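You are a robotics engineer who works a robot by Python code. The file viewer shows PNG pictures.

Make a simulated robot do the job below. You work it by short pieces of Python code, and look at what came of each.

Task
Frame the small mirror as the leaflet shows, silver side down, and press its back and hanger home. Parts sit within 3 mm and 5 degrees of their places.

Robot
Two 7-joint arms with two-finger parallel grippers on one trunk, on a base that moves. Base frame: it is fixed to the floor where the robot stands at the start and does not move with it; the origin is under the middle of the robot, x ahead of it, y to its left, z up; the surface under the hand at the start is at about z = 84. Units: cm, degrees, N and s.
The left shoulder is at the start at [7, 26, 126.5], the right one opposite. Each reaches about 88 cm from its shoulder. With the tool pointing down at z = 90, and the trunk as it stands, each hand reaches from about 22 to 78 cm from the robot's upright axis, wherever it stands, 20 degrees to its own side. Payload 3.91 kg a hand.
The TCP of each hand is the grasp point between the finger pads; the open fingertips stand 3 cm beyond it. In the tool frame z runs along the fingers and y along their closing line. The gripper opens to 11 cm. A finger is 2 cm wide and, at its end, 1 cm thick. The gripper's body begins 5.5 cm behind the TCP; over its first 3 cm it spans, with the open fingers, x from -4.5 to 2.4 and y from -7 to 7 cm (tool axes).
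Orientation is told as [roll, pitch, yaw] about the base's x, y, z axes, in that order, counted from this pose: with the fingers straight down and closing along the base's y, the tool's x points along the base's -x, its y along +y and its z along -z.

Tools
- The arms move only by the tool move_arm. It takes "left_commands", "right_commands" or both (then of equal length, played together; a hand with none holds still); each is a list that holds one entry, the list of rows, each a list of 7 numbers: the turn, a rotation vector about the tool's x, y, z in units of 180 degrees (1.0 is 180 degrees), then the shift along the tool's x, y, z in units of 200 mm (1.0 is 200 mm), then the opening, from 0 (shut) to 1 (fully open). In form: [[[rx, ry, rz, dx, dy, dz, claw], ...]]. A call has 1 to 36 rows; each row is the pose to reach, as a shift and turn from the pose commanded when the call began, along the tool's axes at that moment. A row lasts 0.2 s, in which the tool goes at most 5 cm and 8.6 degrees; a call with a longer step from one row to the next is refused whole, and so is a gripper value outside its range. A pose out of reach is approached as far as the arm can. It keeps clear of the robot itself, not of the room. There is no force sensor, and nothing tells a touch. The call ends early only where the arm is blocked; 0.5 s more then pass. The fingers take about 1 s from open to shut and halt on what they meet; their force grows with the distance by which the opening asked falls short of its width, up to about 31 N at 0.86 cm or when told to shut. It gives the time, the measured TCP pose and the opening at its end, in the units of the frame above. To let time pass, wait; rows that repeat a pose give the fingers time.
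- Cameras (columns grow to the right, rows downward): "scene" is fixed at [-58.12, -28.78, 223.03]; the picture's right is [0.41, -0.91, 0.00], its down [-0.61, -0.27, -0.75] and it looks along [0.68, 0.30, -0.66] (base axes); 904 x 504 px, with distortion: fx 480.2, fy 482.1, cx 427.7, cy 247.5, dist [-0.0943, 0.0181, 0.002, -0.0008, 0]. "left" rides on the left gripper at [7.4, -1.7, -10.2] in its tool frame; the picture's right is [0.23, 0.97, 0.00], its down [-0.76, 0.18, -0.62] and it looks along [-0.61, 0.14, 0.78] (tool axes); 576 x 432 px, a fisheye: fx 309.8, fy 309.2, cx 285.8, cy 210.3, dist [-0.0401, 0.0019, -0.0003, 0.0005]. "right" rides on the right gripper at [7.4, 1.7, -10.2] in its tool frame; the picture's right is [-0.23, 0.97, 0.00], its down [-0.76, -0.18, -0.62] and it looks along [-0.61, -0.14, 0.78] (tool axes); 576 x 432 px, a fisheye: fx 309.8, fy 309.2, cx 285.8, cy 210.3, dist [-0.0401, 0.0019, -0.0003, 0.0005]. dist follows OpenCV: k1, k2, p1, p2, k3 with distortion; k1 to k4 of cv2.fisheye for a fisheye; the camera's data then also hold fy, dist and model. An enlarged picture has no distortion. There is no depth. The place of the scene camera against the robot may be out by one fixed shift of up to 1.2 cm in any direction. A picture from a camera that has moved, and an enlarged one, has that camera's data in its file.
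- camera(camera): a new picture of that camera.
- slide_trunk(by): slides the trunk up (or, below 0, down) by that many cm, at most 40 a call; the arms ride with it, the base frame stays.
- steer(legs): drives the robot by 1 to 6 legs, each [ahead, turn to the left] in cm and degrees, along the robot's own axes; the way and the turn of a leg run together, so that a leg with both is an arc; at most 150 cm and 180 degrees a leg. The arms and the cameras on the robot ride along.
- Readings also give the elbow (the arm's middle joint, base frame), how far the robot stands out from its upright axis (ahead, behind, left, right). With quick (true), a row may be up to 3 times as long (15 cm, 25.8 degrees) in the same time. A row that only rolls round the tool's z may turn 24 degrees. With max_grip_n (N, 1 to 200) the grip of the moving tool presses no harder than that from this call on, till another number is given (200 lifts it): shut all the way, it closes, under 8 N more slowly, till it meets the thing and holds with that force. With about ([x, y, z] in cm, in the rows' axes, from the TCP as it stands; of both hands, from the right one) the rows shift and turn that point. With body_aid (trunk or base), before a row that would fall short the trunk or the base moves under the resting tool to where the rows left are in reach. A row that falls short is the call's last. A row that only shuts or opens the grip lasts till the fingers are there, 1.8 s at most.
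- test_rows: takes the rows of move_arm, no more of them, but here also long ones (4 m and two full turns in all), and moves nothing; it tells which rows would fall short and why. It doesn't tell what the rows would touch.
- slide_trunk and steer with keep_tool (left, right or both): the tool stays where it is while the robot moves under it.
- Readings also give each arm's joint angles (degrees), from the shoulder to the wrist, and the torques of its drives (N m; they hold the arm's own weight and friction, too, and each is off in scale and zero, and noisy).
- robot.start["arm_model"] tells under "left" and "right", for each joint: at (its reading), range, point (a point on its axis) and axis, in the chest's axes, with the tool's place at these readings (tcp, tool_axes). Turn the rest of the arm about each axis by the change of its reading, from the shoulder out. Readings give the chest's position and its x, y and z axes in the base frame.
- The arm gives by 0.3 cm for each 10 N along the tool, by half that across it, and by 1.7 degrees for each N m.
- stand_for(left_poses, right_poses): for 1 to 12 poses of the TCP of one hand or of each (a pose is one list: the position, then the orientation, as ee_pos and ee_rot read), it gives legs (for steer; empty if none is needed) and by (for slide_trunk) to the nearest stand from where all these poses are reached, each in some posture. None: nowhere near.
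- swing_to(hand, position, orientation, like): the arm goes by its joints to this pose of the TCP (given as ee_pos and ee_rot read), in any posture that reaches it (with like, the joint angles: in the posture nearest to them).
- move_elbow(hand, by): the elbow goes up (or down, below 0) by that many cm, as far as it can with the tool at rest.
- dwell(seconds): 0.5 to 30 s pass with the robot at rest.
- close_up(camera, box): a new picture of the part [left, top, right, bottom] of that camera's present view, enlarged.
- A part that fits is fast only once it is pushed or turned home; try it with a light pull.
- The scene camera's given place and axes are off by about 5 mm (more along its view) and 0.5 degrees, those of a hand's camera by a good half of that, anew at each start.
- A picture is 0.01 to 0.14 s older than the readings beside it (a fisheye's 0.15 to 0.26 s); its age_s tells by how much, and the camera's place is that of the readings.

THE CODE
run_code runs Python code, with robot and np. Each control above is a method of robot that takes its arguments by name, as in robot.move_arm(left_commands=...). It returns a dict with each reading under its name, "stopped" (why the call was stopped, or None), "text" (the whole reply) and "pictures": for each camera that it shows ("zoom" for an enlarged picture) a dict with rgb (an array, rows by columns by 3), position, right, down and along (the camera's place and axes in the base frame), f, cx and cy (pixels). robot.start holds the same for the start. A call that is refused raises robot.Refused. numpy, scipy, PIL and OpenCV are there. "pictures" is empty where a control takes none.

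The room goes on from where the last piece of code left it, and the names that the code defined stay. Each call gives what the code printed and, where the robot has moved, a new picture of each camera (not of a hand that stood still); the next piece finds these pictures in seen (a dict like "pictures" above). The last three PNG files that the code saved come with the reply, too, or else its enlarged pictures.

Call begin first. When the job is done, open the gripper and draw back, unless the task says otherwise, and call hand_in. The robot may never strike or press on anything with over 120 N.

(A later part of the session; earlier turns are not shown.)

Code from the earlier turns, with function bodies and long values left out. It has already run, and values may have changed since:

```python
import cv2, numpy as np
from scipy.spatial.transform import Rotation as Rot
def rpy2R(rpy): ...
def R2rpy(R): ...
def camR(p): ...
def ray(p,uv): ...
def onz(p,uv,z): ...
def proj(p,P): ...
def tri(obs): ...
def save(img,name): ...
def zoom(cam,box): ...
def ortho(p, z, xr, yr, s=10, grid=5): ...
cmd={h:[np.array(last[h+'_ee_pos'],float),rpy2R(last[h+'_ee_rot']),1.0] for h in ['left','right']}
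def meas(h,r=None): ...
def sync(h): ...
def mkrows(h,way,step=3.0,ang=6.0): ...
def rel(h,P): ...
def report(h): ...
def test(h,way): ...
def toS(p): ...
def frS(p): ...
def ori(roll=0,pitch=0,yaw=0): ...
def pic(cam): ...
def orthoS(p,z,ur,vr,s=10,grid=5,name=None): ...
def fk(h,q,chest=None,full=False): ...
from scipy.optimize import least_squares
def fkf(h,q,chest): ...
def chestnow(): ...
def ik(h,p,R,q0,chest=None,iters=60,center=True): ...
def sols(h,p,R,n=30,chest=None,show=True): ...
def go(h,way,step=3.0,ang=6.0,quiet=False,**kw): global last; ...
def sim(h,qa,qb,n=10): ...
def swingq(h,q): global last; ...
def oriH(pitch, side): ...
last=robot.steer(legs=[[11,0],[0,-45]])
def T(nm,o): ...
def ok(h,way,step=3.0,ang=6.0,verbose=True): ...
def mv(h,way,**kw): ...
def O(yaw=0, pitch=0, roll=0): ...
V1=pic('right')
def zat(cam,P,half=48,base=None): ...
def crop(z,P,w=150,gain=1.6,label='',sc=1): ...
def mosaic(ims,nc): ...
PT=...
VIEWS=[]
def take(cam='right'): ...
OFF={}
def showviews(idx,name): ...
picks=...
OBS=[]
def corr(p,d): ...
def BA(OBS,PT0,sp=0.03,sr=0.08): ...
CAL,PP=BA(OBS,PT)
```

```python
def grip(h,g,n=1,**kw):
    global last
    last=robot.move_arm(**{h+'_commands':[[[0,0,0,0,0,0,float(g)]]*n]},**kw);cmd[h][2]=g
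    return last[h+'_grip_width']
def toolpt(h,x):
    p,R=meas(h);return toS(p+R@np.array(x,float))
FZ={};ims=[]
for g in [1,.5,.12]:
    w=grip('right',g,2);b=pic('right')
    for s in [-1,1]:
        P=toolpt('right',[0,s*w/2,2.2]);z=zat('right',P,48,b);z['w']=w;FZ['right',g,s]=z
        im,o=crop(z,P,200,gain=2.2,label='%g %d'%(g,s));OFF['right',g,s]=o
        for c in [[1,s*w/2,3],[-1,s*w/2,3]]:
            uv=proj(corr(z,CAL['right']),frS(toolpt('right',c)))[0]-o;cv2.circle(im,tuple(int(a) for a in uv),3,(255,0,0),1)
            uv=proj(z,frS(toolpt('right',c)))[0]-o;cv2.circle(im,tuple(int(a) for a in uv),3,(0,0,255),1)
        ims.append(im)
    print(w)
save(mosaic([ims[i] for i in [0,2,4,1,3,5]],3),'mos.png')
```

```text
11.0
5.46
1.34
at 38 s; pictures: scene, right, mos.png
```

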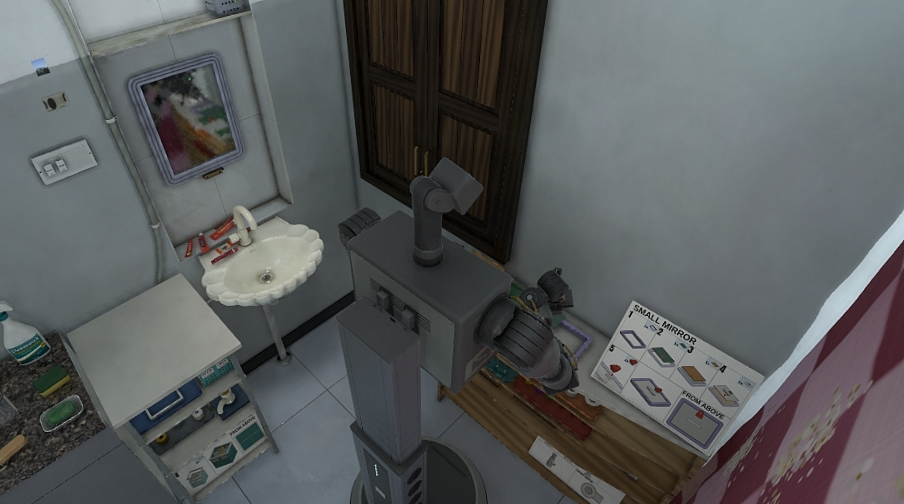

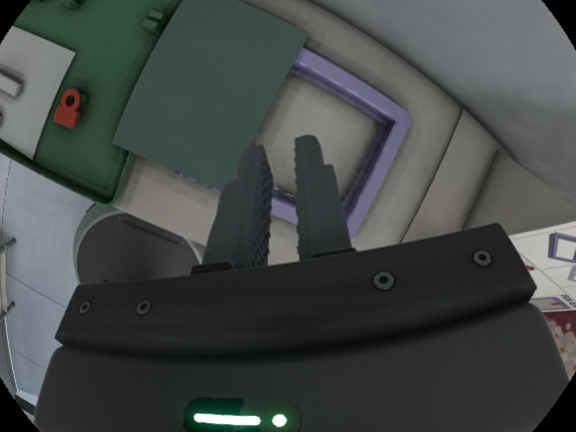

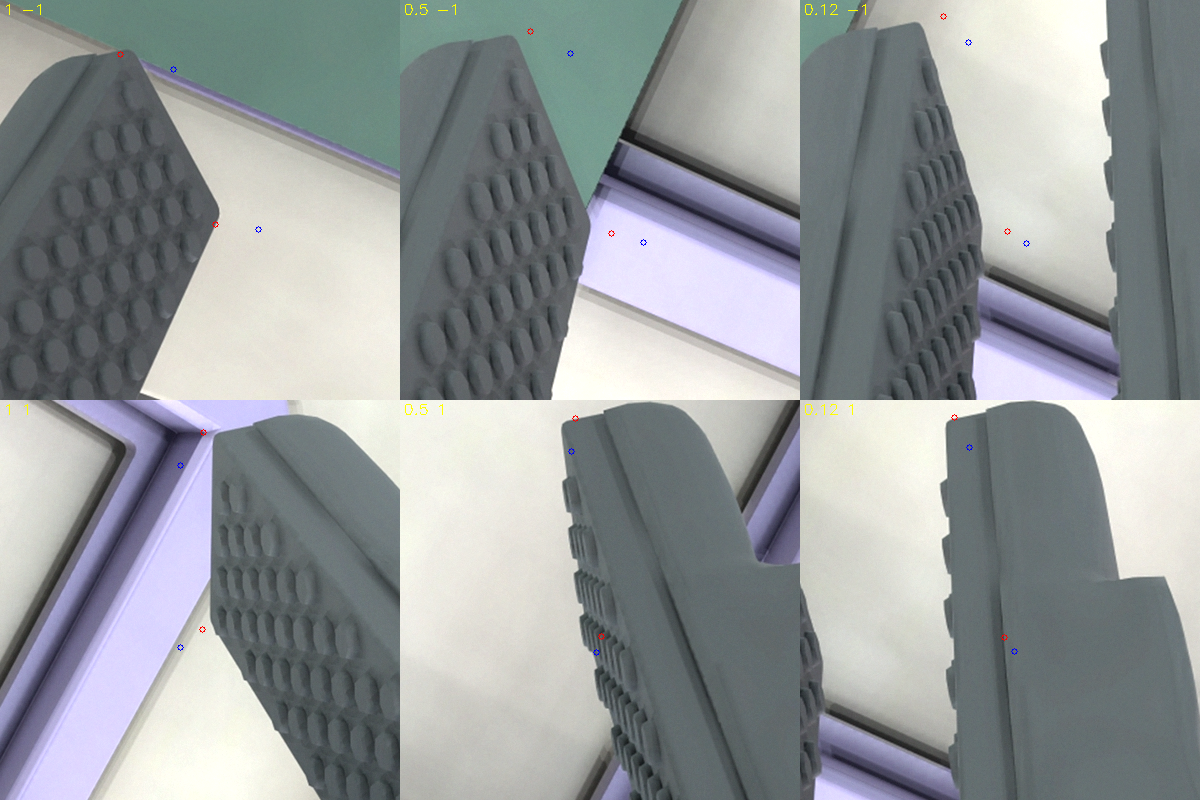

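```python
FOBS=[]
for (g,s,sx),(x,y) in {(1,-1,1):(131,49),(.5,-1,1):(512,35),(.12,-1,1):(919,22),(1,-1,-1):(220,213),(.5,-1,-1):(591,226),(.12,-1,-1):(983,228),(1,1,1):(214,434),(.5,1,1):(562,423),(.12,1,1):(946,420),(1,1,-1):(213,628)}.items():
    o=OFF['right',g,s];FOBS.append((FZ['right',g,s],s,sx,np.array([x%400+o[0],y%400+o[1]],float)))
def BA(OBS,PT0,FOBS=[],sp=0.03,sr=0.08,fix={},verbose=True):
    ks=sorted({o[1] for o in OBS});vs=sorted({o[0] for o in OBS});cams=sorted({o[2]['cam'] for o in OBS}|{f[0]['cam'] for f in FOBS})
    def un(x):
        D={c:x[6*j:6*j+6] for j,c in enumerate(cams)};n=6*len(cams)
        Pp={k:x[n+3*j:n+3*j+3] for j,k in enumerate(ks)};n+=3*len(ks)
        Vv={v:x[n+6*j:n+6*j+6] for j,v in enumerate(vs)};return D,Pp,Vv,x[-3:]
    def res(x):
        D,Pp,Vv,F=un(x);r=[]
        for i,k,z,uv in OBS: r+=list((proj(corr(z,D[z['cam']]+Vv[i]),frS(Pp[k]))[0]-uv)/2.0)
        for z,s,sx,uv in FOBS:
            p,R=z['tool'];r+=list((proj(corr(z,D[z['cam']]),p+R@[sx*F[0],s*(z['w']/2+F[1]),F[2]])[0]-uv)/3.0)
        for c in cams: r+=list(D[c]/[.25,.25,.6,.3,.3,.3])
        for v in vs: r+=list(Vv[v]/[sp,sp,sp,sr,sr,sr])
        r+=list((F-[1,.07,3])/[.1,.1,.04])
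        return np.array(r)
    x0=np.r_[np.zeros(6*len(cams)),np.ravel([PT0[k] for k in ks]),np.zeros(6*len(vs)),1,.07,3]
    s=least_squares(res,x0,loss='soft_l1',f_scale=2);D,Pp,Vv,F=un(s.x)
    sd=np.sqrt(np.diag(np.linalg.inv(s.jac.T@s.jac)));Ds,Ps,_,Fs=un(sd)
    for c in cams: print(c,np.round(D[c],3),'+-',Ds[c])
    for k in ks: print(k,Pp[k],'+-',Ps[k])
    if verbose:
        for v in vs: print('view',v,np.round(Vv[v],2))
    print('finger',F,Fs)
    r=res(s.x)[:2*len(OBS)].reshape(-1,2)*2
    print('rms px',np.sqrt((r**2).mean()),[(o[0],o[1],np.round(e).tolist()) for o,e in zip(OBS,r) if np.abs(e).max()>3])
    print('finger res',np.round(res(s.x)[2*len(OBS):2*len(OBS)+2*len(FOBS)]*3))
    return D,Pp
CAL,PP=BA(OBS,PT,FOBS)
for a,b in [('mNR','mNL'),('mFR','mFL'),('mNR','mFR'),('mNL','mFL'),('fNR','fFR')]: print(a,b,np.linalg.norm(PP[a]-PP[b]))
```

```text
right [ 0.4  -0.01  0.77 -0.26 -0.6  -0.28] +- [0.05 0.05 0.13 0.17 0.16 0.14]
fFR [ 72.01 -16.54  85.68] +- [0.1  0.13 0.17]
fNR [ 59.89 -16.18  85.62] +- [0.06 0.12 0.17]
mFL [75.47  6.59 85.98] +- [0.17 0.09 0.2 ]
mFR [75.13 -5.05 85.91] +- [0.1  0.05 0.15]
mNL [59.48  7.21 85.81] +- [0.05 0.09 0.12]
mNR [59.07 -4.46 85.86] +- [0.05 0.04 0.13]
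view 0 [ 0.01 -0.02  0.03  0.06  0.08  0.02]
view 1 [-0.02  0.02  0.   -0.04 -0.07  0.01]
view 2 [-0.01  0.01 -0.01 -0.08 -0.03  0.04]
view 3 [-0.01 -0.01 -0.02  0.07  0.   -0.05]
finger [0.97 0.09 3.01] [0.01 0.02 0.04]
rms px 1.1951313185057622 [(2, 'fFR', [0.0, 3.0]), (3, 'mFR', [-2.0, -3.0])]
finger res [-19.   5.   3.  -1.   4.  -2. -16.   5.   3.   1.   3.  -1. -16.   2.
  10.  -2.   9.  -2. -16.  -2.]
mNR mNL 11.677768917511157
mFR mFL 11.646839478407506
mNR mFR 16.070945034853366
mNL mFL 16.001791022345326
fNR fFR 12.123485356133031
at 38 s; pictures: none, as the robot has not moved
```

```python
np.set_printoptions(precision=3,suppress=True)
for k,z in FZ.items():
    p,R=z['tool'];print(k,R.T@(z['position']-p),(camR(z)@R).ravel())
for v in VIEWS:
    z=v['mNR'];p,R=z['tool'];print(R.T@(z['position']-p),(camR(z)@R).ravel())
r=robot.camera(camera='right');print(r.keys(),r['text'])
for i in range(3):
    last=robot.dwell(seconds=.5);report('right')
np.set_printoptions(precision=2,suppress=True)
```

```text
('right', 1, -1) [  7.421   1.765 -10.288] [-0.227  0.974 -0.    -0.762 -0.178 -0.622 -0.606 -0.141  0.783]
('right', 1, 1) [  7.421   1.765 -10.288] [-0.227  0.974 -0.    -0.762 -0.178 -0.622 -0.606 -0.141  0.783]
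('right', 0.5, -1) [  7.415   1.517 -10.213] [-0.225  0.974 -0.    -0.762 -0.176 -0.623 -0.607 -0.14   0.782]
('right', 0.5, 1) [  7.415   1.517 -10.213] [-0.225  0.974 -0.    -0.762 -0.176 -0.623 -0.607 -0.14   0.782]
('right', 0.12, -1) [  7.418   1.519 -10.223] [-0.225  0.974 -0.    -0.762 -0.176 -0.624 -0.608 -0.14   0.782]
('right', 0.12, 1) [  7.418   1.519 -10.223] [-0.225  0.974 -0.    -0.762 -0.176 -0.624 -0.608 -0.14   0.782]
[  7.371   1.741 -10.21 ] [-0.228  0.974  0.    -0.761 -0.178 -0.624 -0.607 -0.142  0.781]
[  7.452   1.723 -10.286] [-0.228  0.974  0.001 -0.761 -0.177 -0.624 -0.608 -0.143  0.781]
[  7.396   1.707 -10.178] [-0.226  0.974 -0.002 -0.762 -0.178 -0.623 -0.607 -0.14   0.782]
[  7.445   1.781 -10.262] [-0.229  0.974 -0.    -0.76  -0.179 -0.624 -0.608 -0.143  0.781]
dict_keys(['stopped', 'text', 'taken', 'pictures']) taken
right pos [ 57.85 -25.46 100.8 ] uvz [ 62.996  -5.129 100.8  ] rpy [  16.4   18.8 -156.4] w 1.34 err [-0.046 -0.121 -0.2  ] 0.3deg 
  q [29.3, 8.3, -52.5, 97.3, 69.8, -99.4, 122.8] tq [13.93, 0.57, 2.81, 3.63, 0.12, 0.47, -0.16] elbow [26.04, -31.42, 109.58] stopped: None
right pos [ 57.85 -25.46 100.8 ] uvz [ 62.996  -5.129 100.8  ] rpy [  16.4   18.8 -156.4] w 1.34 err [-0.046 -0.121 -0.2  ] 0.3deg 
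  q [29.3, 8.3, -52.5, 97.3, 69.8, -99.4, 122.8] tq [13.84, 0.34, 2.72, 3.87, 0.13, 0.45, -0.16] elbow [26.04, -31.42, 109.58] stopped: None
right pos [ 57.85 -25.46 100.8 ] uvz [ 62.996  -5.129 100.8  ] rpy [  16.4   18.8 -156.4] w 1.34 err [-0.046 -0.121 -0.2  ] 0.3deg 
  q [29.3, 8.3, -52.5, 97.3, 69.8, -99.4, 122.8] tq [14.14, 0.34, 2.6, 3.9, 0.12, 0.41, -0.19] elbow [26.04, -31.42, 109.58] stopped: None
at 39 s; pictures: scene
```

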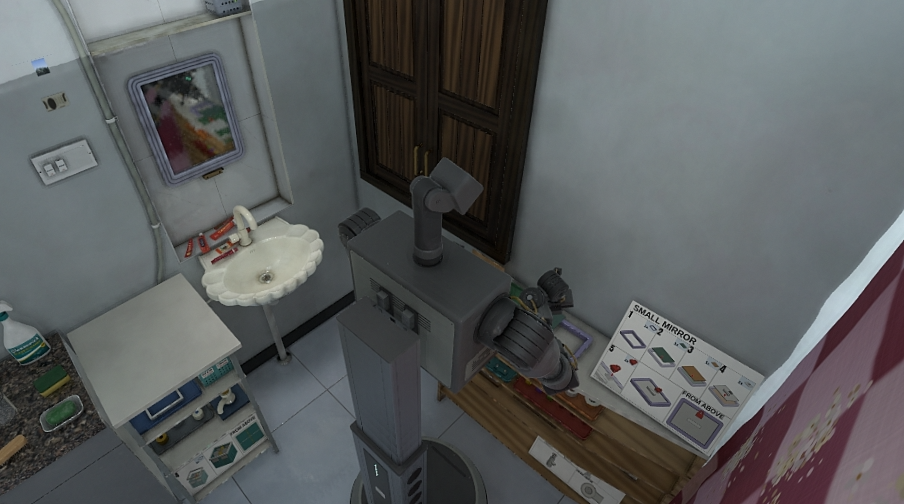

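```python
for k,z in FZ.items():
    p,R=z['tool'];print(k,p,z['position'],R2rpy(R))
print(VIEWS[3]['mNR']['tool'][0],VIEWS[3]['mNR']['position'])
b=pic('right');print(b['position'])
CT={'right':(np.array([7.42,1.73,-10.23]),np.array([[-0.2276,0.9738,0],[-0.7612,-0.1779,-0.6236],[-0.6073,-0.1419,0.7817]])),
    'left':(np.array([7.42,-1.73,-10.23]),np.array([[0.2276,0.9738,0],[-0.7612,0.1779,-0.6236],[-0.6073,0.1419,0.7817]]))}
def tool_from_cam(z,h):
    R=camR(z).T@CT[h][1];R=Rot.from_matrix(R).as_matrix();return np.array(z['position'])-R@CT[h][0],R
for z in FZ.values(): z['tool']=tool_from_cam(z,'right')
CAL,PP=BA(OBS,PT,FOBS)
for a,b in [('mNR','mNL'),('mFR','mFL'),('mNR','mFR'),('mNL','mFL'),('fNR','fFR')]: print(a,b,np.linalg.norm(PP[a]-PP[b]))
print('fk',fkf('right',last['right_joint angles'],chestnow())[0],'from cam',tool_from_cam(pic('right'),'right')[0],'read',meas('right')[0],'cmd',cmd['right'][0])
```

```text
('right', 1, -1) [ 57.71 -25.34 100.75] [ 60.67 -22.71 112.93] [  16.4   18.4 -156.2]
('right', 1, 1) [ 57.71 -25.34 100.75] [ 60.67 -22.71 112.93] [  16.4   18.4 -156.2]
('right', 0.5, -1) [ 57.82 -25.44 100.83] [ 60.66 -22.64 112.9 ] [  16.4   18.8 -156.4]
('right', 0.5, 1) [ 57.82 -25.44 100.83] [ 60.66 -22.64 112.9 ] [  16.4   18.8 -156.4]
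('right', 0.12, -1) [ 57.85 -25.46 100.79] [ 60.69 -22.66 112.87] [  16.4   18.8 -156.4]
('right', 0.12, 1) [ 57.85 -25.46 100.79] [ 60.69 -22.66 112.87] [  16.4   18.8 -156.4]
[ 57.7  -25.38 100.74] [ 60.65 -22.76 112.92]
[ 60.69 -22.66 112.87]
right [ 0.14  0.03  0.73 -0.22 -0.08 -0.32] +- [0.04 0.05 0.07 0.16 0.14 0.12]
fFR [ 72.07 -16.57  85.65] +- [0.1  0.12 0.17]
fNR [ 59.9  -16.23  85.64] +- [0.05 0.12 0.17]
mFL [75.41  6.64 86.06] +- [0.17 0.08 0.19]
mFR [75.12 -5.03 85.95] +- [0.09 0.05 0.14]
mNL [59.39  7.17 85.84] +- [0.05 0.06 0.13]
mNR [59.03 -4.52 85.86] +- [0.04 0.04 0.13]
view 0 [ 0.04 -0.03  0.02  0.07  0.09  0.04]
view 1 [-0.02  0.02  0.01 -0.04 -0.06  0.03]
view 2 [ 0.    0.02  0.   -0.1  -0.02  0.03]
view 3 [ 0.01 -0.01 -0.02  0.06  0.04 -0.1 ]
finger [0.98 0.07 3.01] [0.01 0.01 0.04]
rms px 1.0116166426637967 [(3, 'mFR', [-1.0, -3.0])]
finger res [-2. -0.  1. -1.  1. -0. -0.  1.  0.  2. -1.  0.  1.  0. -1. -0. -0.  1.
 -1. -3.]
mNR mNL 11.692386187547905
mFR mFL 11.668637739287169
mNR mFR 16.09478663123914
mNL mFL 16.027401333531344
fNR fFR 12.169250613383078
fk [ 57.75 -25.38 100.88] from cam [ 57.79 -25.29 100.73] read [ 57.85 -25.46 100.8 ] cmd [ 57.9  -25.34 101.  ]
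at 39 s; pictures: none, as the robot has not moved
```

```python
def C(p,h='right'): return corr(p,CAL[h])
a=orthoS(C(V1),84.0,(50,80),(-25,15),s=20,grid=2)
b=orthoS(C(pic('right')),84.0,(50,80),(-25,15),s=20,grid=2)
save(np.hstack([a,b]),'o.png')
```

```text
at 39 s; pictures: o.png
```

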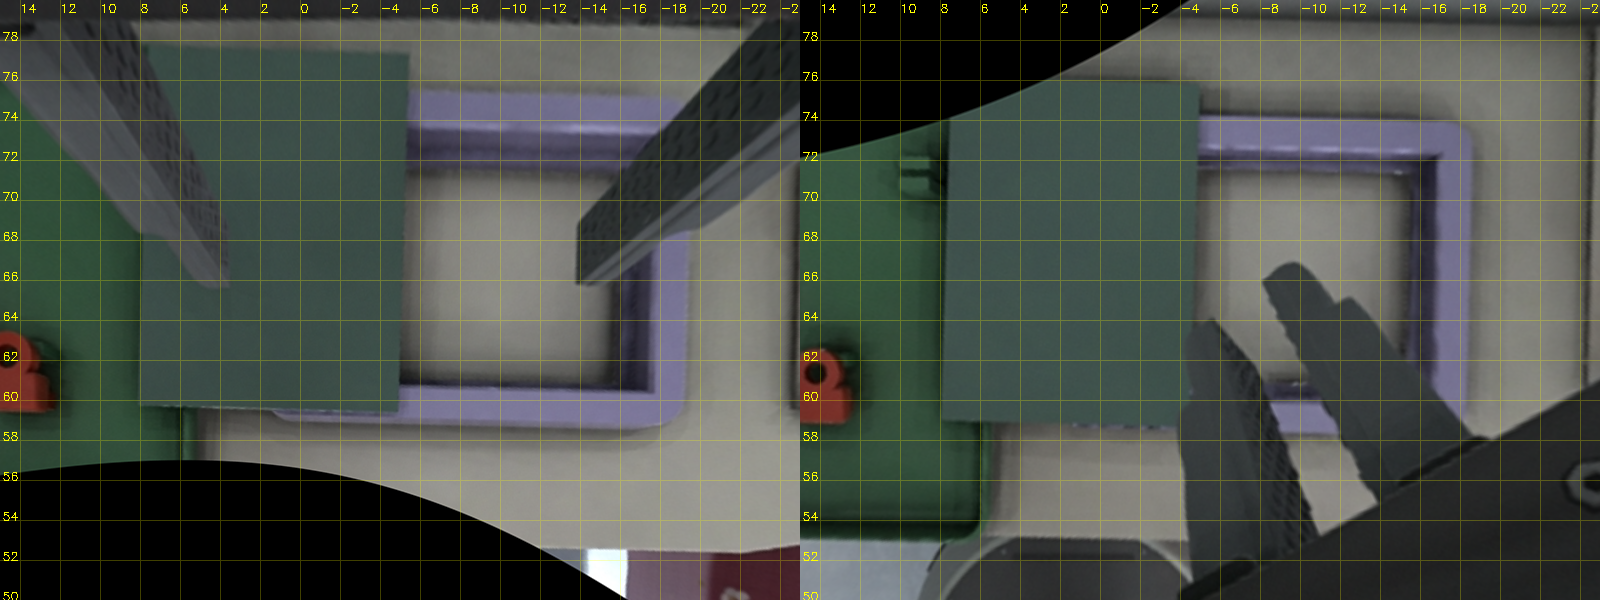

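```python
FY=-1.7
mv('right',[(frS([66.4,-1.4,96]),O(-90+FY,0),.7),(frS([66.4,-1.4,90.0]),O(-90+FY,0),.7)])
last=robot.dwell(seconds=.5);report('right')
p=pic('right');print(toS(tool_from_cam(p,'right')[0]))
```

```text
right pos [ 62.07 -23.03  89.76] uvz [66.19 -1.45 89.76] rpy [  -0.1   -0.1 -110.5] w 7.73 err [-0.22  0.02 -0.24] 0.3deg 
  q [33.1, -13.3, -18.6, 53.9, 37.1, -89.2, 76.9] tq [16.13, -2.56, -0.63, 4.61, 0.35, -0.07, -0.22] elbow [32.47, -20.44, 112.3] stopped: None
right pos [ 62.06 -23.03  89.76] uvz [66.18 -1.46 89.76] rpy [  -0.1   -0.1 -110.5] w 7.73 err [-0.23  0.02 -0.24] 0.3deg 
  q [33.1, -13.3, -18.6, 53.9, 37.1, -89.2, 76.9] tq [16.65, -3.03, -0.25, 4.54, 0.29, -0.09, -0.15] elbow [32.47, -20.44, 112.3] stopped: None
[66.12 -1.54 89.73]
at 43 s; pictures: scene, right
```

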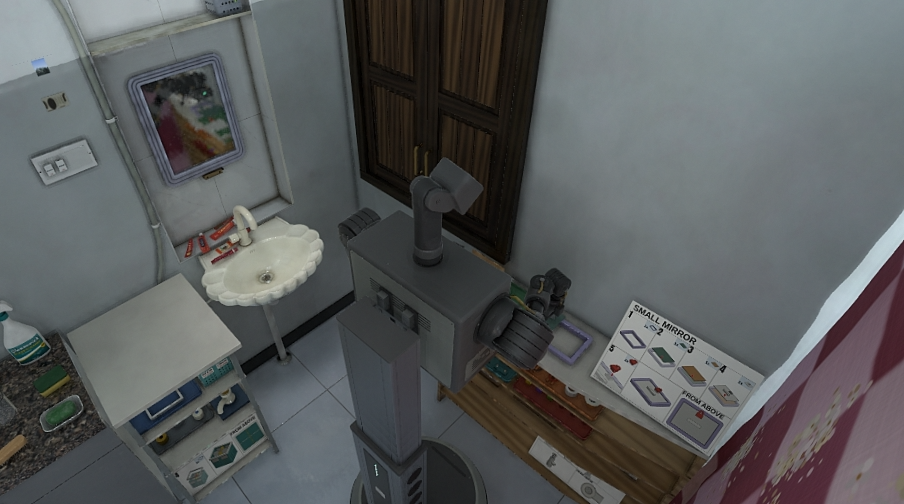

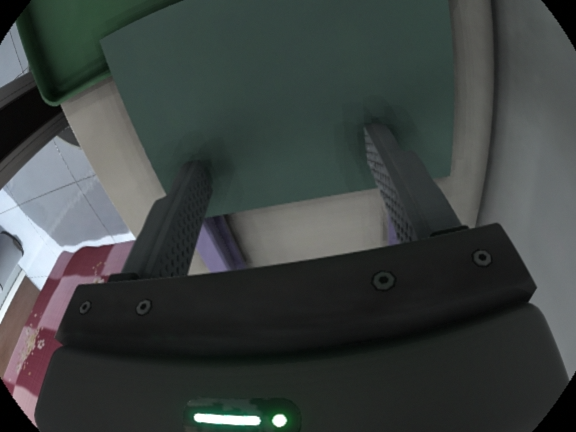

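```python
def jac(h):
    p,R,pts,axs=fkf(h,last[h+'_joint angles'],chestnow())
    return np.r_[np.cross(axs,(p-pts)/100).T,axs.T]
def tq(h,n=2):
    global last
    T=[]
    for i in range(n):
        last=robot.dwell(seconds=.5);T.append(last[h+'_joint torques'])
    return np.mean(T,0)
def force(h,dt):
    J=jac(h)[:3];w=np.array([1,1,1.5,1.5,3,3,3.])
    return toS(-np.linalg.lstsq(J.T*w[:,None],dt*w,rcond=None)[0])
def step(h,d,R=None,g=None,**kw):
    return go(h,[(cmd[h][0]+frS(d),R,g)],quiet=True,**kw)
def probe(h,d,n,fstop=4.,T0=None):
    T0=tq(h,3) if T0 is None else T0;d=np.array(d,float);u=d/np.linalg.norm(d)
    for i in range(n):
        if not step(h,d):break
        T=tq(h);F=force(h,T-T0)
        print('cmd',toS(cmd[h][0]),'meas',toS(meas(h)[0]),'F',np.round(F,1),'dT',np.round(T-T0,1))
        if -F@u>fstop:break
    return T0
T0=probe('right',[0,0,-.12],10,4.)
```

```text
cmd [66.4  -1.4  89.88] meas [66.28 -1.58 89.73] F [-0.   0.1  0.3] dT [-0.2  0.1  0.2 -0.1 -0.   0.  -0. ]
cmd [66.4  -1.4  89.76] meas [66.23 -1.46 89.66] F [-0.1  0.   0.3] dT [ 0.  -0.   0.1 -0.2  0.   0.  -0. ]
cmd [66.4  -1.4  89.64] meas [66.36 -1.6  89.58] F [0.  0.1 0.2] dT [-0.1  0.   0.1 -0.1 -0.  -0.  -0. ]
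cmd [66.4  -1.4  89.52] meas [66.29 -1.53 89.33] F [ 0.  0. -0.] dT [-0. -0. -0.  0.  0.  0. -0.]
cmd [66.4 -1.4 89.4] meas [66.04 -1.46 89.25] F [-0.1 -0.   0.2] dT [ 0.  -0.  -0.  -0.1 -0.   0.  -0. ]
cmd [66.4  -1.4  89.28] meas [66.05 -1.46 89.24] F [ 0.  -0.2  1.6] dT [-0.8  0.1  0.1 -0.5 -0.  -0.  -0. ]
cmd [66.4  -1.4  89.16] meas [66.09 -1.42 89.24] F [-0.5  0.   3.5] dT [-1.5  0.5  0.2 -0.9 -0.   0.1 -0. ]
cmd [66.4  -1.4  89.04] meas [66.16 -1.47 89.18] F [-1.7 -0.7  5.5] dT [-1.9  0.4  0.1 -1.2 -0.1  0.3  0. ]
at 57 s; pictures: scene, right
```

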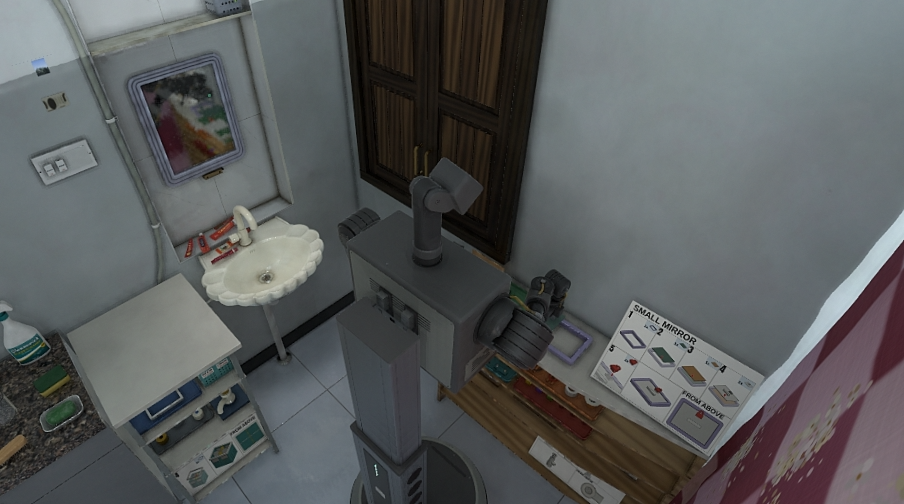

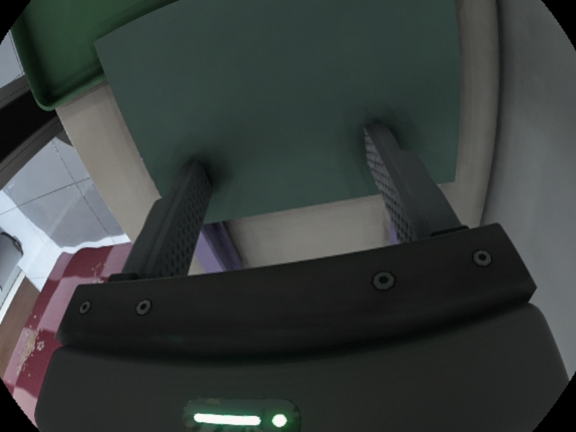

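```python
SB=[535,315,615,375]
s0=zoom('scene',SB);p0=pic('right')
go('right',[(cmd['right'][0]+frS([-.2,-2,0]),None)],step=.4)
T=tq('right');print(force('right',T-T0))
s1=zoom('scene',SB);p1=pic('right')
save(np.vstack([np.hstack([s0['rgb'][:,152:728],s1['rgb'][:,152:728]]),np.hstack([p0['rgb'],p1['rgb']])]),'o.png')
```

```text
right pos [ 61.32 -24.79  89.16] uvz [66.06 -3.36 89.16] rpy [  -0.1    0.1 -110.5] w 7.74 err [-0.12  0.08  0.12] 0.3deg 
  q [31.6, -11.4, -17.0, 56.1, 33.5, -89.4, 78.2] tq [12.87, -0.06, 0.12, 3.13, 0.56, -0.08, -0.21] elbow [31.66, -21.28, 111.6] stopped: None
[1.13 2.61 4.92]
at 59 s; pictures: scene, right, o.png
```

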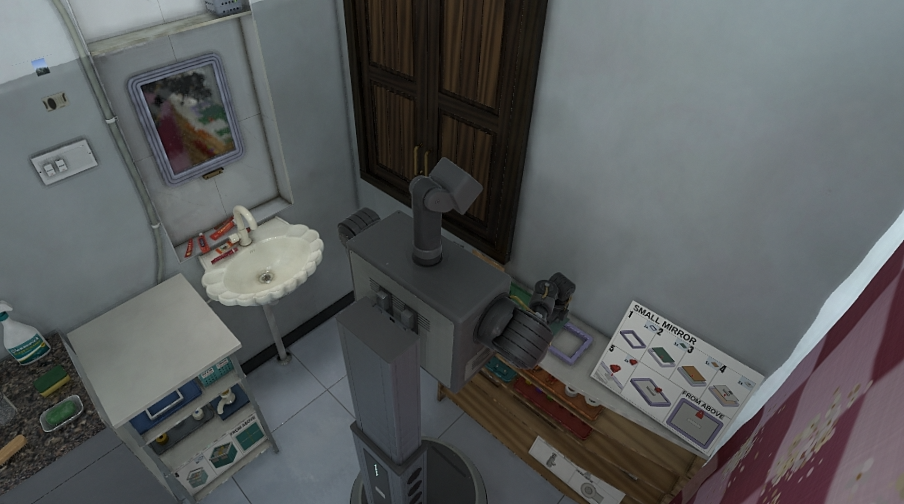

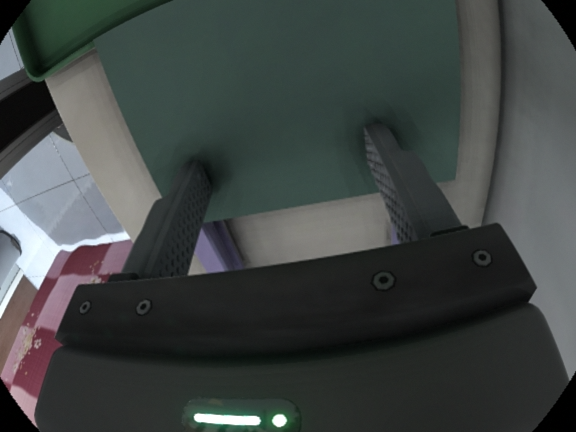

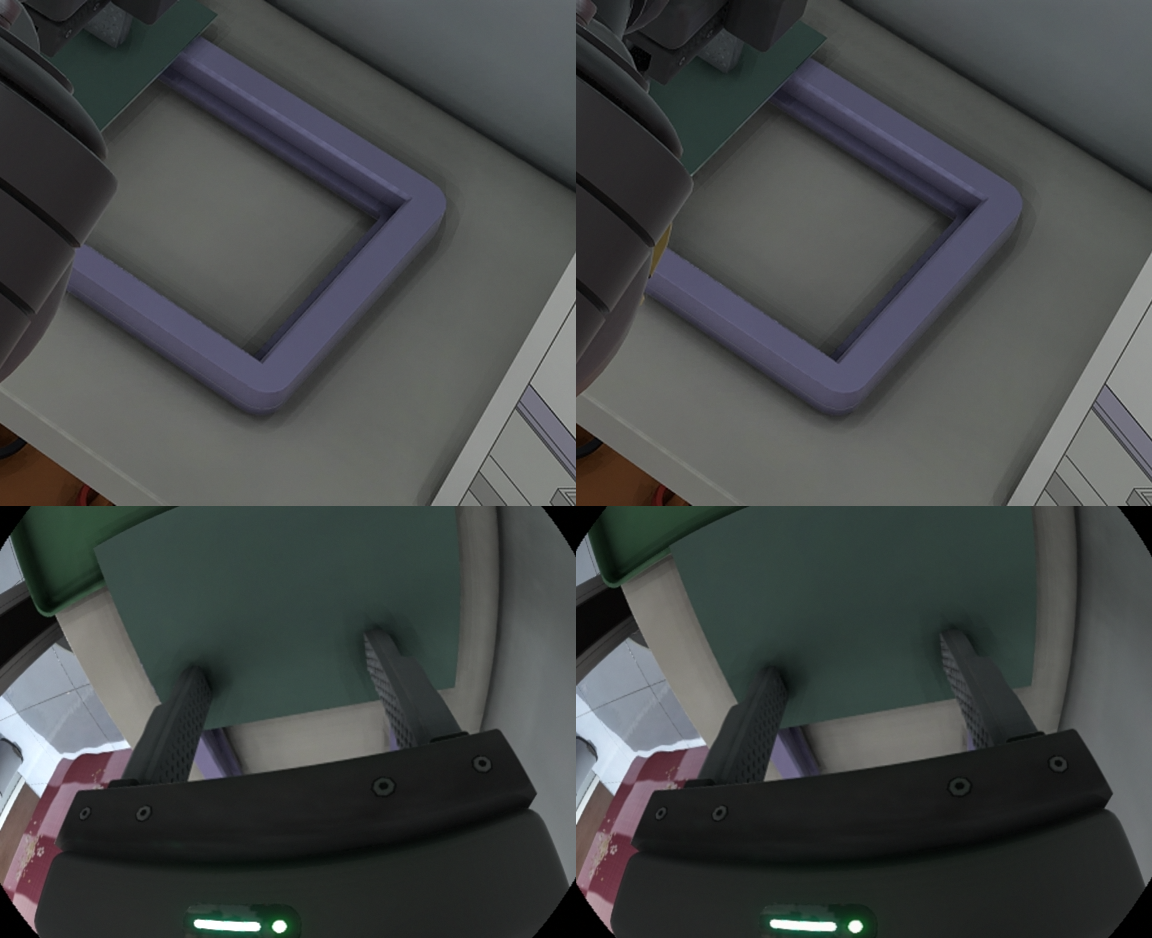

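```python
go('right',[(cmd['right'][0]+frS([-.85,-7.25,0]),None)],step=.6)
T=tq('right');print(force('right',T-T0))
go('right',[(cmd['right'][0]+frS([0,0,1]),None)],step=.5)
mv('right',[(frS([65.5,-8,96]),O(-90,0),1),(frS([65.5,-4,99]),O(-90,0),1)])
last=robot.dwell(seconds=.5)
p=pic('right')
orthoS(C(p),86.0,(54,78),(-20,6),s=30,grid=2,name='o.png');
```

```text
right pos [ 58.27 -31.47  89.12] uvz [ 65.36 -10.67  89.12] rpy [  -0.1    0.1 -110.5] w 7.74 err [ 0.   -0.02  0.08] 0.3deg 
  q [28.3, -5.4, -13.3, 64.0, 32.8, -93.2, 72.8] tq [12.65, 1.39, 0.33, 3.07, 0.42, 0.09, -0.19] elbow [28.81, -24.67, 109.48] stopped: None
[0.96 4.74 4.84]
right pos [ 57.98 -31.42  89.81] uvz [ 65.07 -10.72  89.81] rpy [  -0.1   -0.1 -110.5] w 7.74 err [-0.29  0.03 -0.23] 0.3deg 
  q [28.1, -4.7, -14.6, 65.8, 33.5, -95.0, 73.0] tq [15.92, -0.35, -0.01, 4.42, 0.26, -0.03, -0.2] elbow [28.81, -25.04, 109.59] stopped: None
right pos [ 60.47 -25.03  98.92] uvz [65.33 -3.87 98.92] rpy [  -0.2    0.  -108.8] w 11.0 err [-0.12  0.18 -0.08] 0.4deg 
  q [33.3, -4.2, -28.3, 75.1, 36.6, -110.6, 81.0] tq [16.76, -1.29, 1.19, 4.74, 0.21, -0.11, -0.23] elbow [31.11, -25.56, 111.42] stopped: None
at 66 s; pictures: scene, right, o.png
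```

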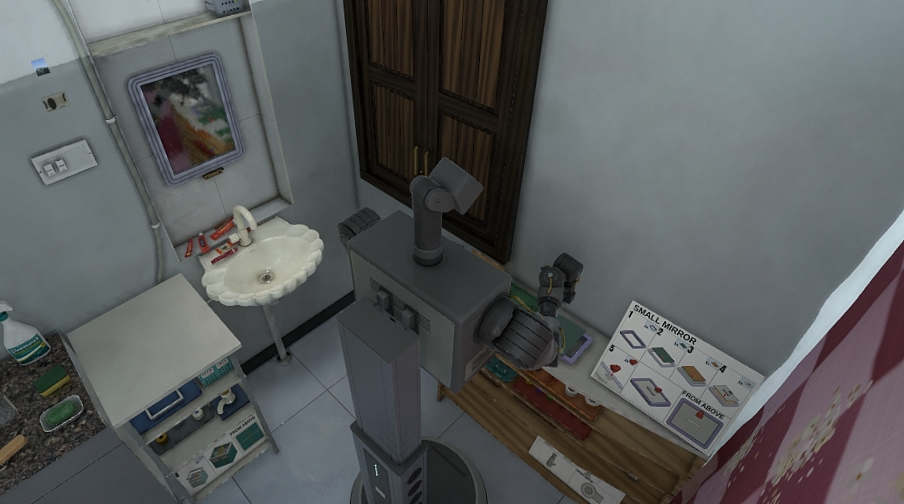

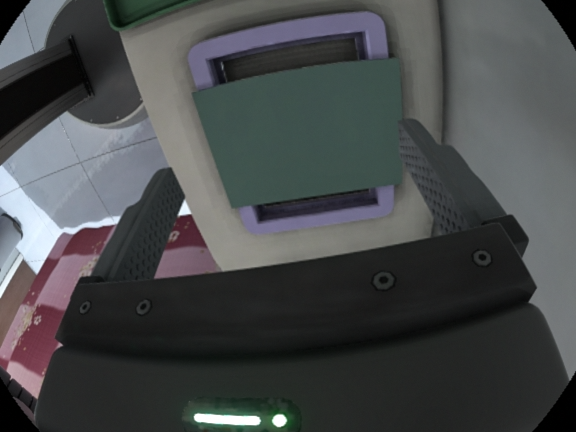

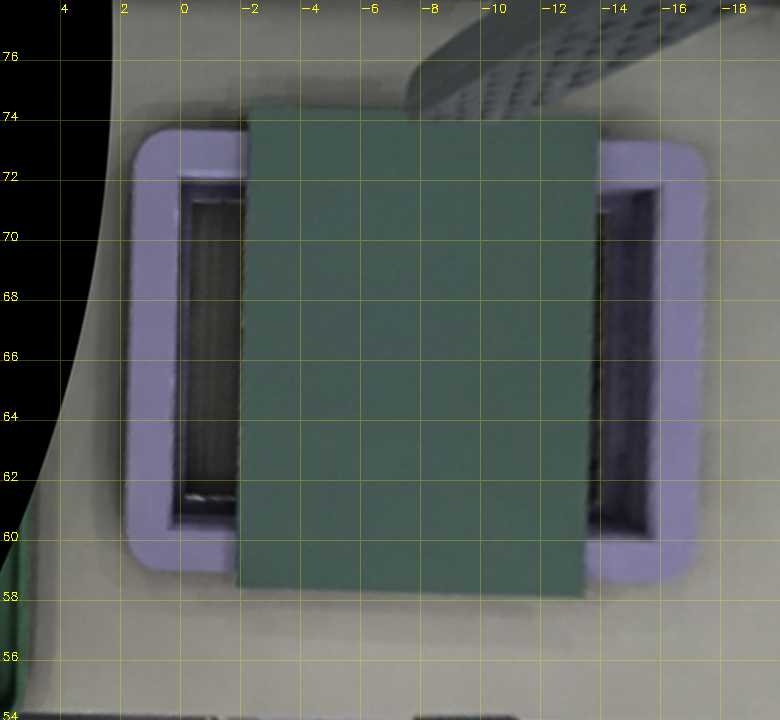

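```python
def corners(cam,PTS,name='mos.png',w=130,nc=4,half=48,gain=1.6):
    global CZ,CW,CN
    b=pic(cam);CZ={};ims=[];CW=2*w;CN=nc
    for k,P in PTS.items():
        z=zat(cam,P,half,C(b,cam) if cam in CAL else b)
        if z is None: ims.append(np.zeros((2*w,2*w,3),np.uint8));continue
        im,o=crop(C(z,cam) if cam in CAL else z,P,w,label=k,gain=gain);CZ[k]=(z,o,P);ims.append(im)
    save(mosaic(ims,nc),name);return CZ
def picked(d,CZ_=None,zs=None):
    out={}
    for k,(x,y) in d.items():
        z,o,P=(CZ_ or CZ)[k];uv=[x%CW+o[0],y%CW+o[1]]
        out[k]=toS(onz(C(z,z['cam']),uv,P[2] if zs is None else zs)[0])
    return out
def rect(c,yaw,a,b,z,pre):
    R=Rot.from_euler('z',yaw,degrees=True).as_matrix()
    return {pre+k:np.array([c[0],c[1],z])+R@[su*a/2,sv*b/2,0] for k,(su,sv) in {'NR':(-1,-1),'NL':(-1,1),'FL':(1,1),'FR':(1,-1)}.items()}
PTS={**rect([66.2,-8.0],FY,12.15,16.5,85.65,'f'),**rect([66.25,-7.9],FY,16.05,11.67,85.95,'m')}
C4=corners('right',PTS)
```

```text
at 66 s; pictures: mos.png
```

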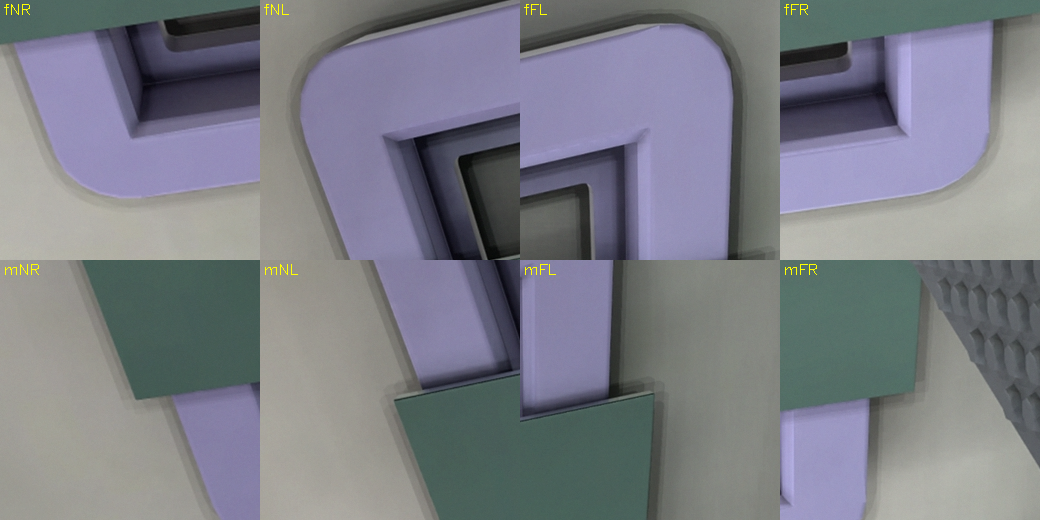

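```python
def fitrect(d,pre):
    g=lambda k:d[pre+k][:2]
    c=np.mean([g(k) for k in ['NR','NL','FL','FR']],0)
    du=(g('FR')-g('NR')+g('FL')-g('NL'))/2;dv=(g('NL')-g('NR')+g('FL')-g('FR'))/2
    a1=np.degrees(np.arctan2(du[1],du[0]));a2=np.degrees(np.arctan2(-dv[0],dv[1]))
    print(pre,'centre',c,'size %.2f x %.2f'%(np.linalg.norm(du),np.linalg.norm(dv)),'yaw %.2f %.2f'%(a1,a2));return c,(a1+a2)/2
d=picked({'fNR':(131,139),'fNL':(382,135),'fFL':(651,127),'fFR':(910,137),'mNR':(135,399),'mNL':(394,401),'mFL':(654,394),'mFR':(914,390)})
print(d);fitrect(d,'f');fitrect(d,'m')
print(picked({'fNL':(399,141),'fFL':(637,141),'fNR':(141,124),'fFR':(898,125)},zs=85.4))
print('tool',toS(tool_from_cam(pic('right'),'right')[0]),toS(meas('right')[0]),toS(cmd['right'][0]))
```

```text
{'fNR': array([ 59.89, -16.28,  85.65]), 'fNL': array([60.26,  0.34, 85.65]), 'fFL': array([72.48,  0.07, 85.65]), 'fFR': array([ 72.06, -16.56,  85.65]), 'mNR': array([ 58.08, -13.6 ,  85.95]), 'mNL': array([58.42, -1.96, 85.95]), 'mFL': array([74.51, -2.43, 85.95]), 'mFR': array([ 74.18, -14.07,  85.95])}
f centre [66.17 -8.11] size 12.20 x 16.63 yaw -1.31 -1.35
m centre [66.3  -8.02] size 16.11 x 11.64 yaw -1.68 -1.65
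{'fNL': array([60.44,  0.16, 85.4 ]), 'fFL': array([72.29, -0.11, 85.4 ]), 'fNR': array([ 60.07, -16.2 ,  85.4 ]), 'fFR': array([ 71.91, -16.45,  85.4 ])}
tool [65.41 -4.14 98.95] [65.38 -4.13 98.84] [65.5 -4.  99. ]
at 66 s; pictures: none, as the robot has not moved
```

```python
FC=np.array([66.17,-8.11]);FY=-1.35
mv('right',[(frS([66.4,-8.0,93]),O(-91.65,0),.9),(frS([66.4,-8.0,89.65]),O(-91.65,0),.9)],step=2)
T0=probe('right',[0,0,-.12],8,5.)
```

```text
right pos [ 60.   -29.39  89.31] uvz [66.31 -8.14 89.31] rpy [  -0.3    0.  -110.4] w 9.9 err [-0.13 -0.1  -0.34] 0.5deg 
  q [30.6, -7.7, -14.5, 59.8, 33.2, -91.8, 74.3] tq [16.14, -0.46, -0.46, 4.87, 0.4, -0.04, -0.14] elbow [30.45, -23.6, 110.82] stopped: None
cmd [66.4  -8.   89.53] meas [66.3  -8.02 89.33] F [ 0.1  0.2 -0.1] dT [ 0.   0.2 -0.   0.   0.   0.  -0. ]
cmd [66.4  -8.   89.41] meas [66.2  -8.11 89.23] F [ 0.3 -0.2  0.4] dT [-0.5 -0.1  0.1 -0.1 -0.  -0.1 -0. ]
cmd [66.4  -8.   89.29] meas [66.2  -8.11 89.22] F [-0.1 -0.4  2. ] dT [-0.8 -0.1  0.1 -0.7 -0.1 -0.  -0. ]
cmd [66.4  -8.   89.17] meas [66.21 -8.1  89.21] F [-0.9 -0.7  3.9] dT [-1.5 -0.1  0.  -1.  -0.1  0.1 -0. ]
cmd [66.4  -8.   89.05] meas [66.22 -8.1  89.21] F [-1.4 -1.   5.5] dT [-2.  -0.2  0.  -1.3 -0.2  0.2 -0. ]
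at 76 s; pictures: scene, right
```

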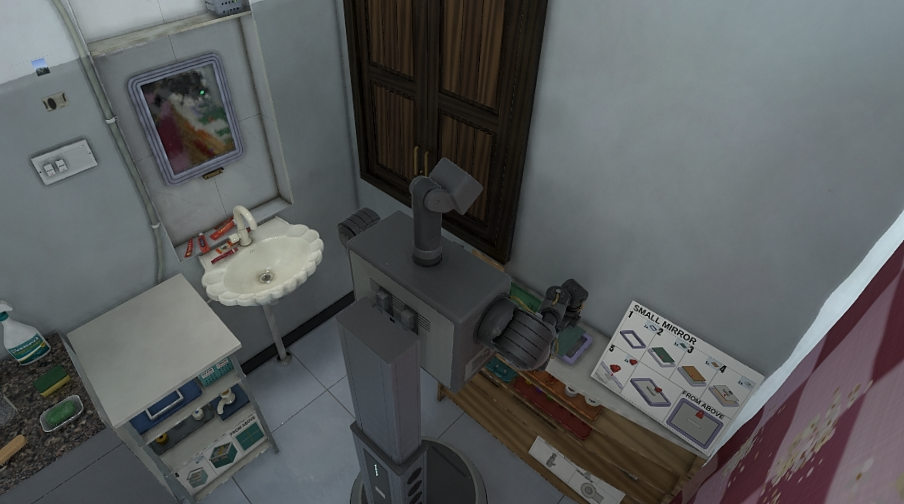

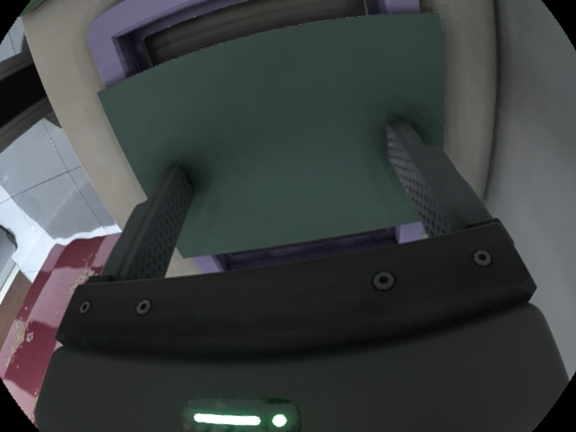

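```python
p0=pic('right')
mv('right',[(cmd['right'][0],O(-51.65,0))],ang=3)
T=tq('right');print(force('right',T-T0))
p1=pic('right');s1=zoom('scene',SB)
save(np.hstack([p0['rgb'],p1['rgb']]),'o.png');save(s1['rgb'],'s.png')
```

```text
right pos [ 59.88 -29.33  89.22] uvz [66.18 -8.12 89.22] rpy [  0.    0.1 -71. ] w 9.89 err [-0.25 -0.04  0.17] 0.3deg 
  q [29.2, -6.2, -12.1, 62.2, 14.6, -92.1, 50.8] tq [13.12, -1.17, -0.45, 3.83, 0.01, 0.15, -0.44] elbow [29.2, -24.39, 110.07] stopped: None
[-0.19 -0.78  5.68]
at 80 s; pictures: scene, right, o.png, s.png
```

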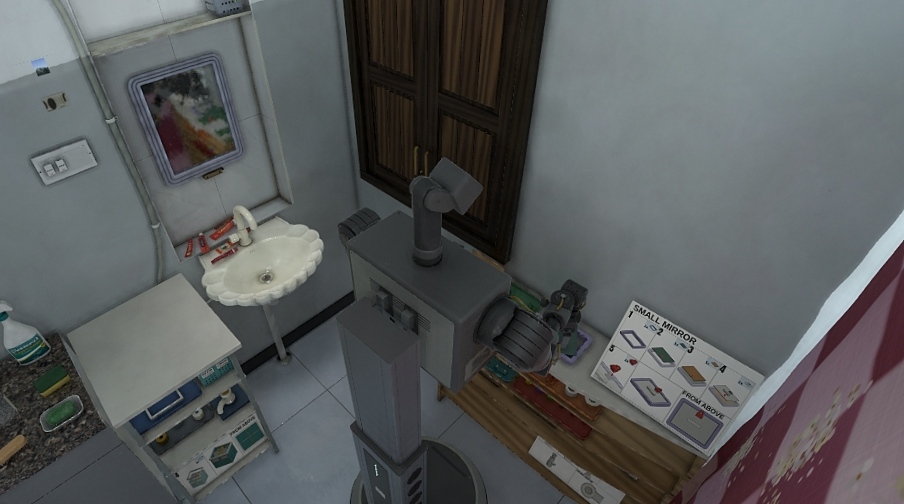

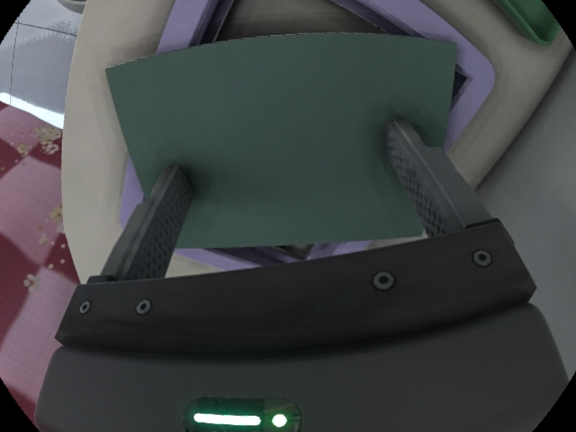

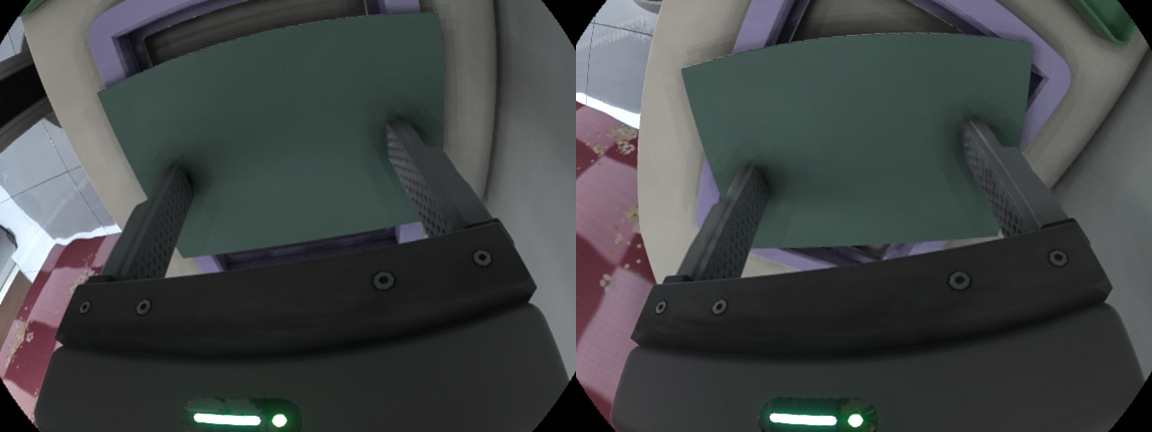

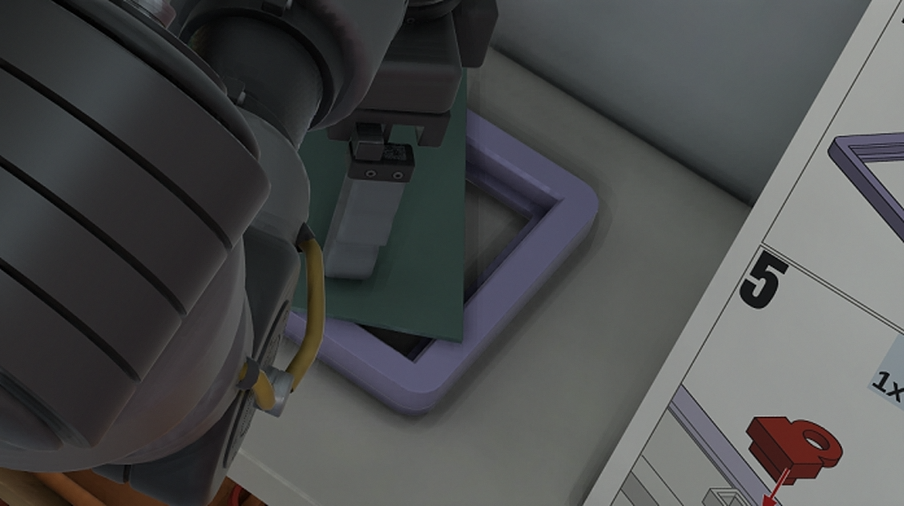

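```python
def two(p,a,b,cam='right',z=85.95,L=16.05,W=11.65):
    # a,b: pixels of the two corners of the long edge nearest the camera (a left in the picture)
    A,B=toS(onz(C(p,cam),[a,b],z))[:,:2];d=(B-A);l=np.linalg.norm(d);d/=l;n=np.array([d[1],-d[0]])
    c=(A+B)/2+n*W/2;ang=np.degrees(np.arctan2(d[1],d[0]));print('len %.2f'%l,'centre',c,'long axis %.1f'%ang,'to go %.1f'%(90+FY-ang));return c,ang
two(p0,[98,92],[438,14]);two(p1,[106,69],[456,43])
mv('right',[(cmd['right'][0]+[0,0,-.05],O(-21.65,0))],ang=3)
T=tq('right');print(force('right',T-T0))
p1=pic('right');s1=zoom('scene',SB);save(s1['rgb'],'s.png')
```

```text
len 15.86 centre [66.26 -7.96] long axis -1.9 to go 90.6
len 15.87 centre [66.31 -8.06] long axis 29.4 to go 59.2
right pos [ 59.95 -29.47  89.2 ] uvz [66.29 -8.23 89.2 ] rpy [ -0.1   0.  -41. ] w 9.9 err [-0.18 -0.18  0.2 ] 0.3deg 
  q [29.1, -5.4, -9.8, 62.7, 0.4, -92.3, 32.5] tq [12.32, -0.34, -0.59, 2.53, 0.13, -0.44, -0.29] elbow [29.3, -24.95, 110.01] stopped: None
[2.57 0.15 4.79]
at 84 s; pictures: scene, right, s.png
```

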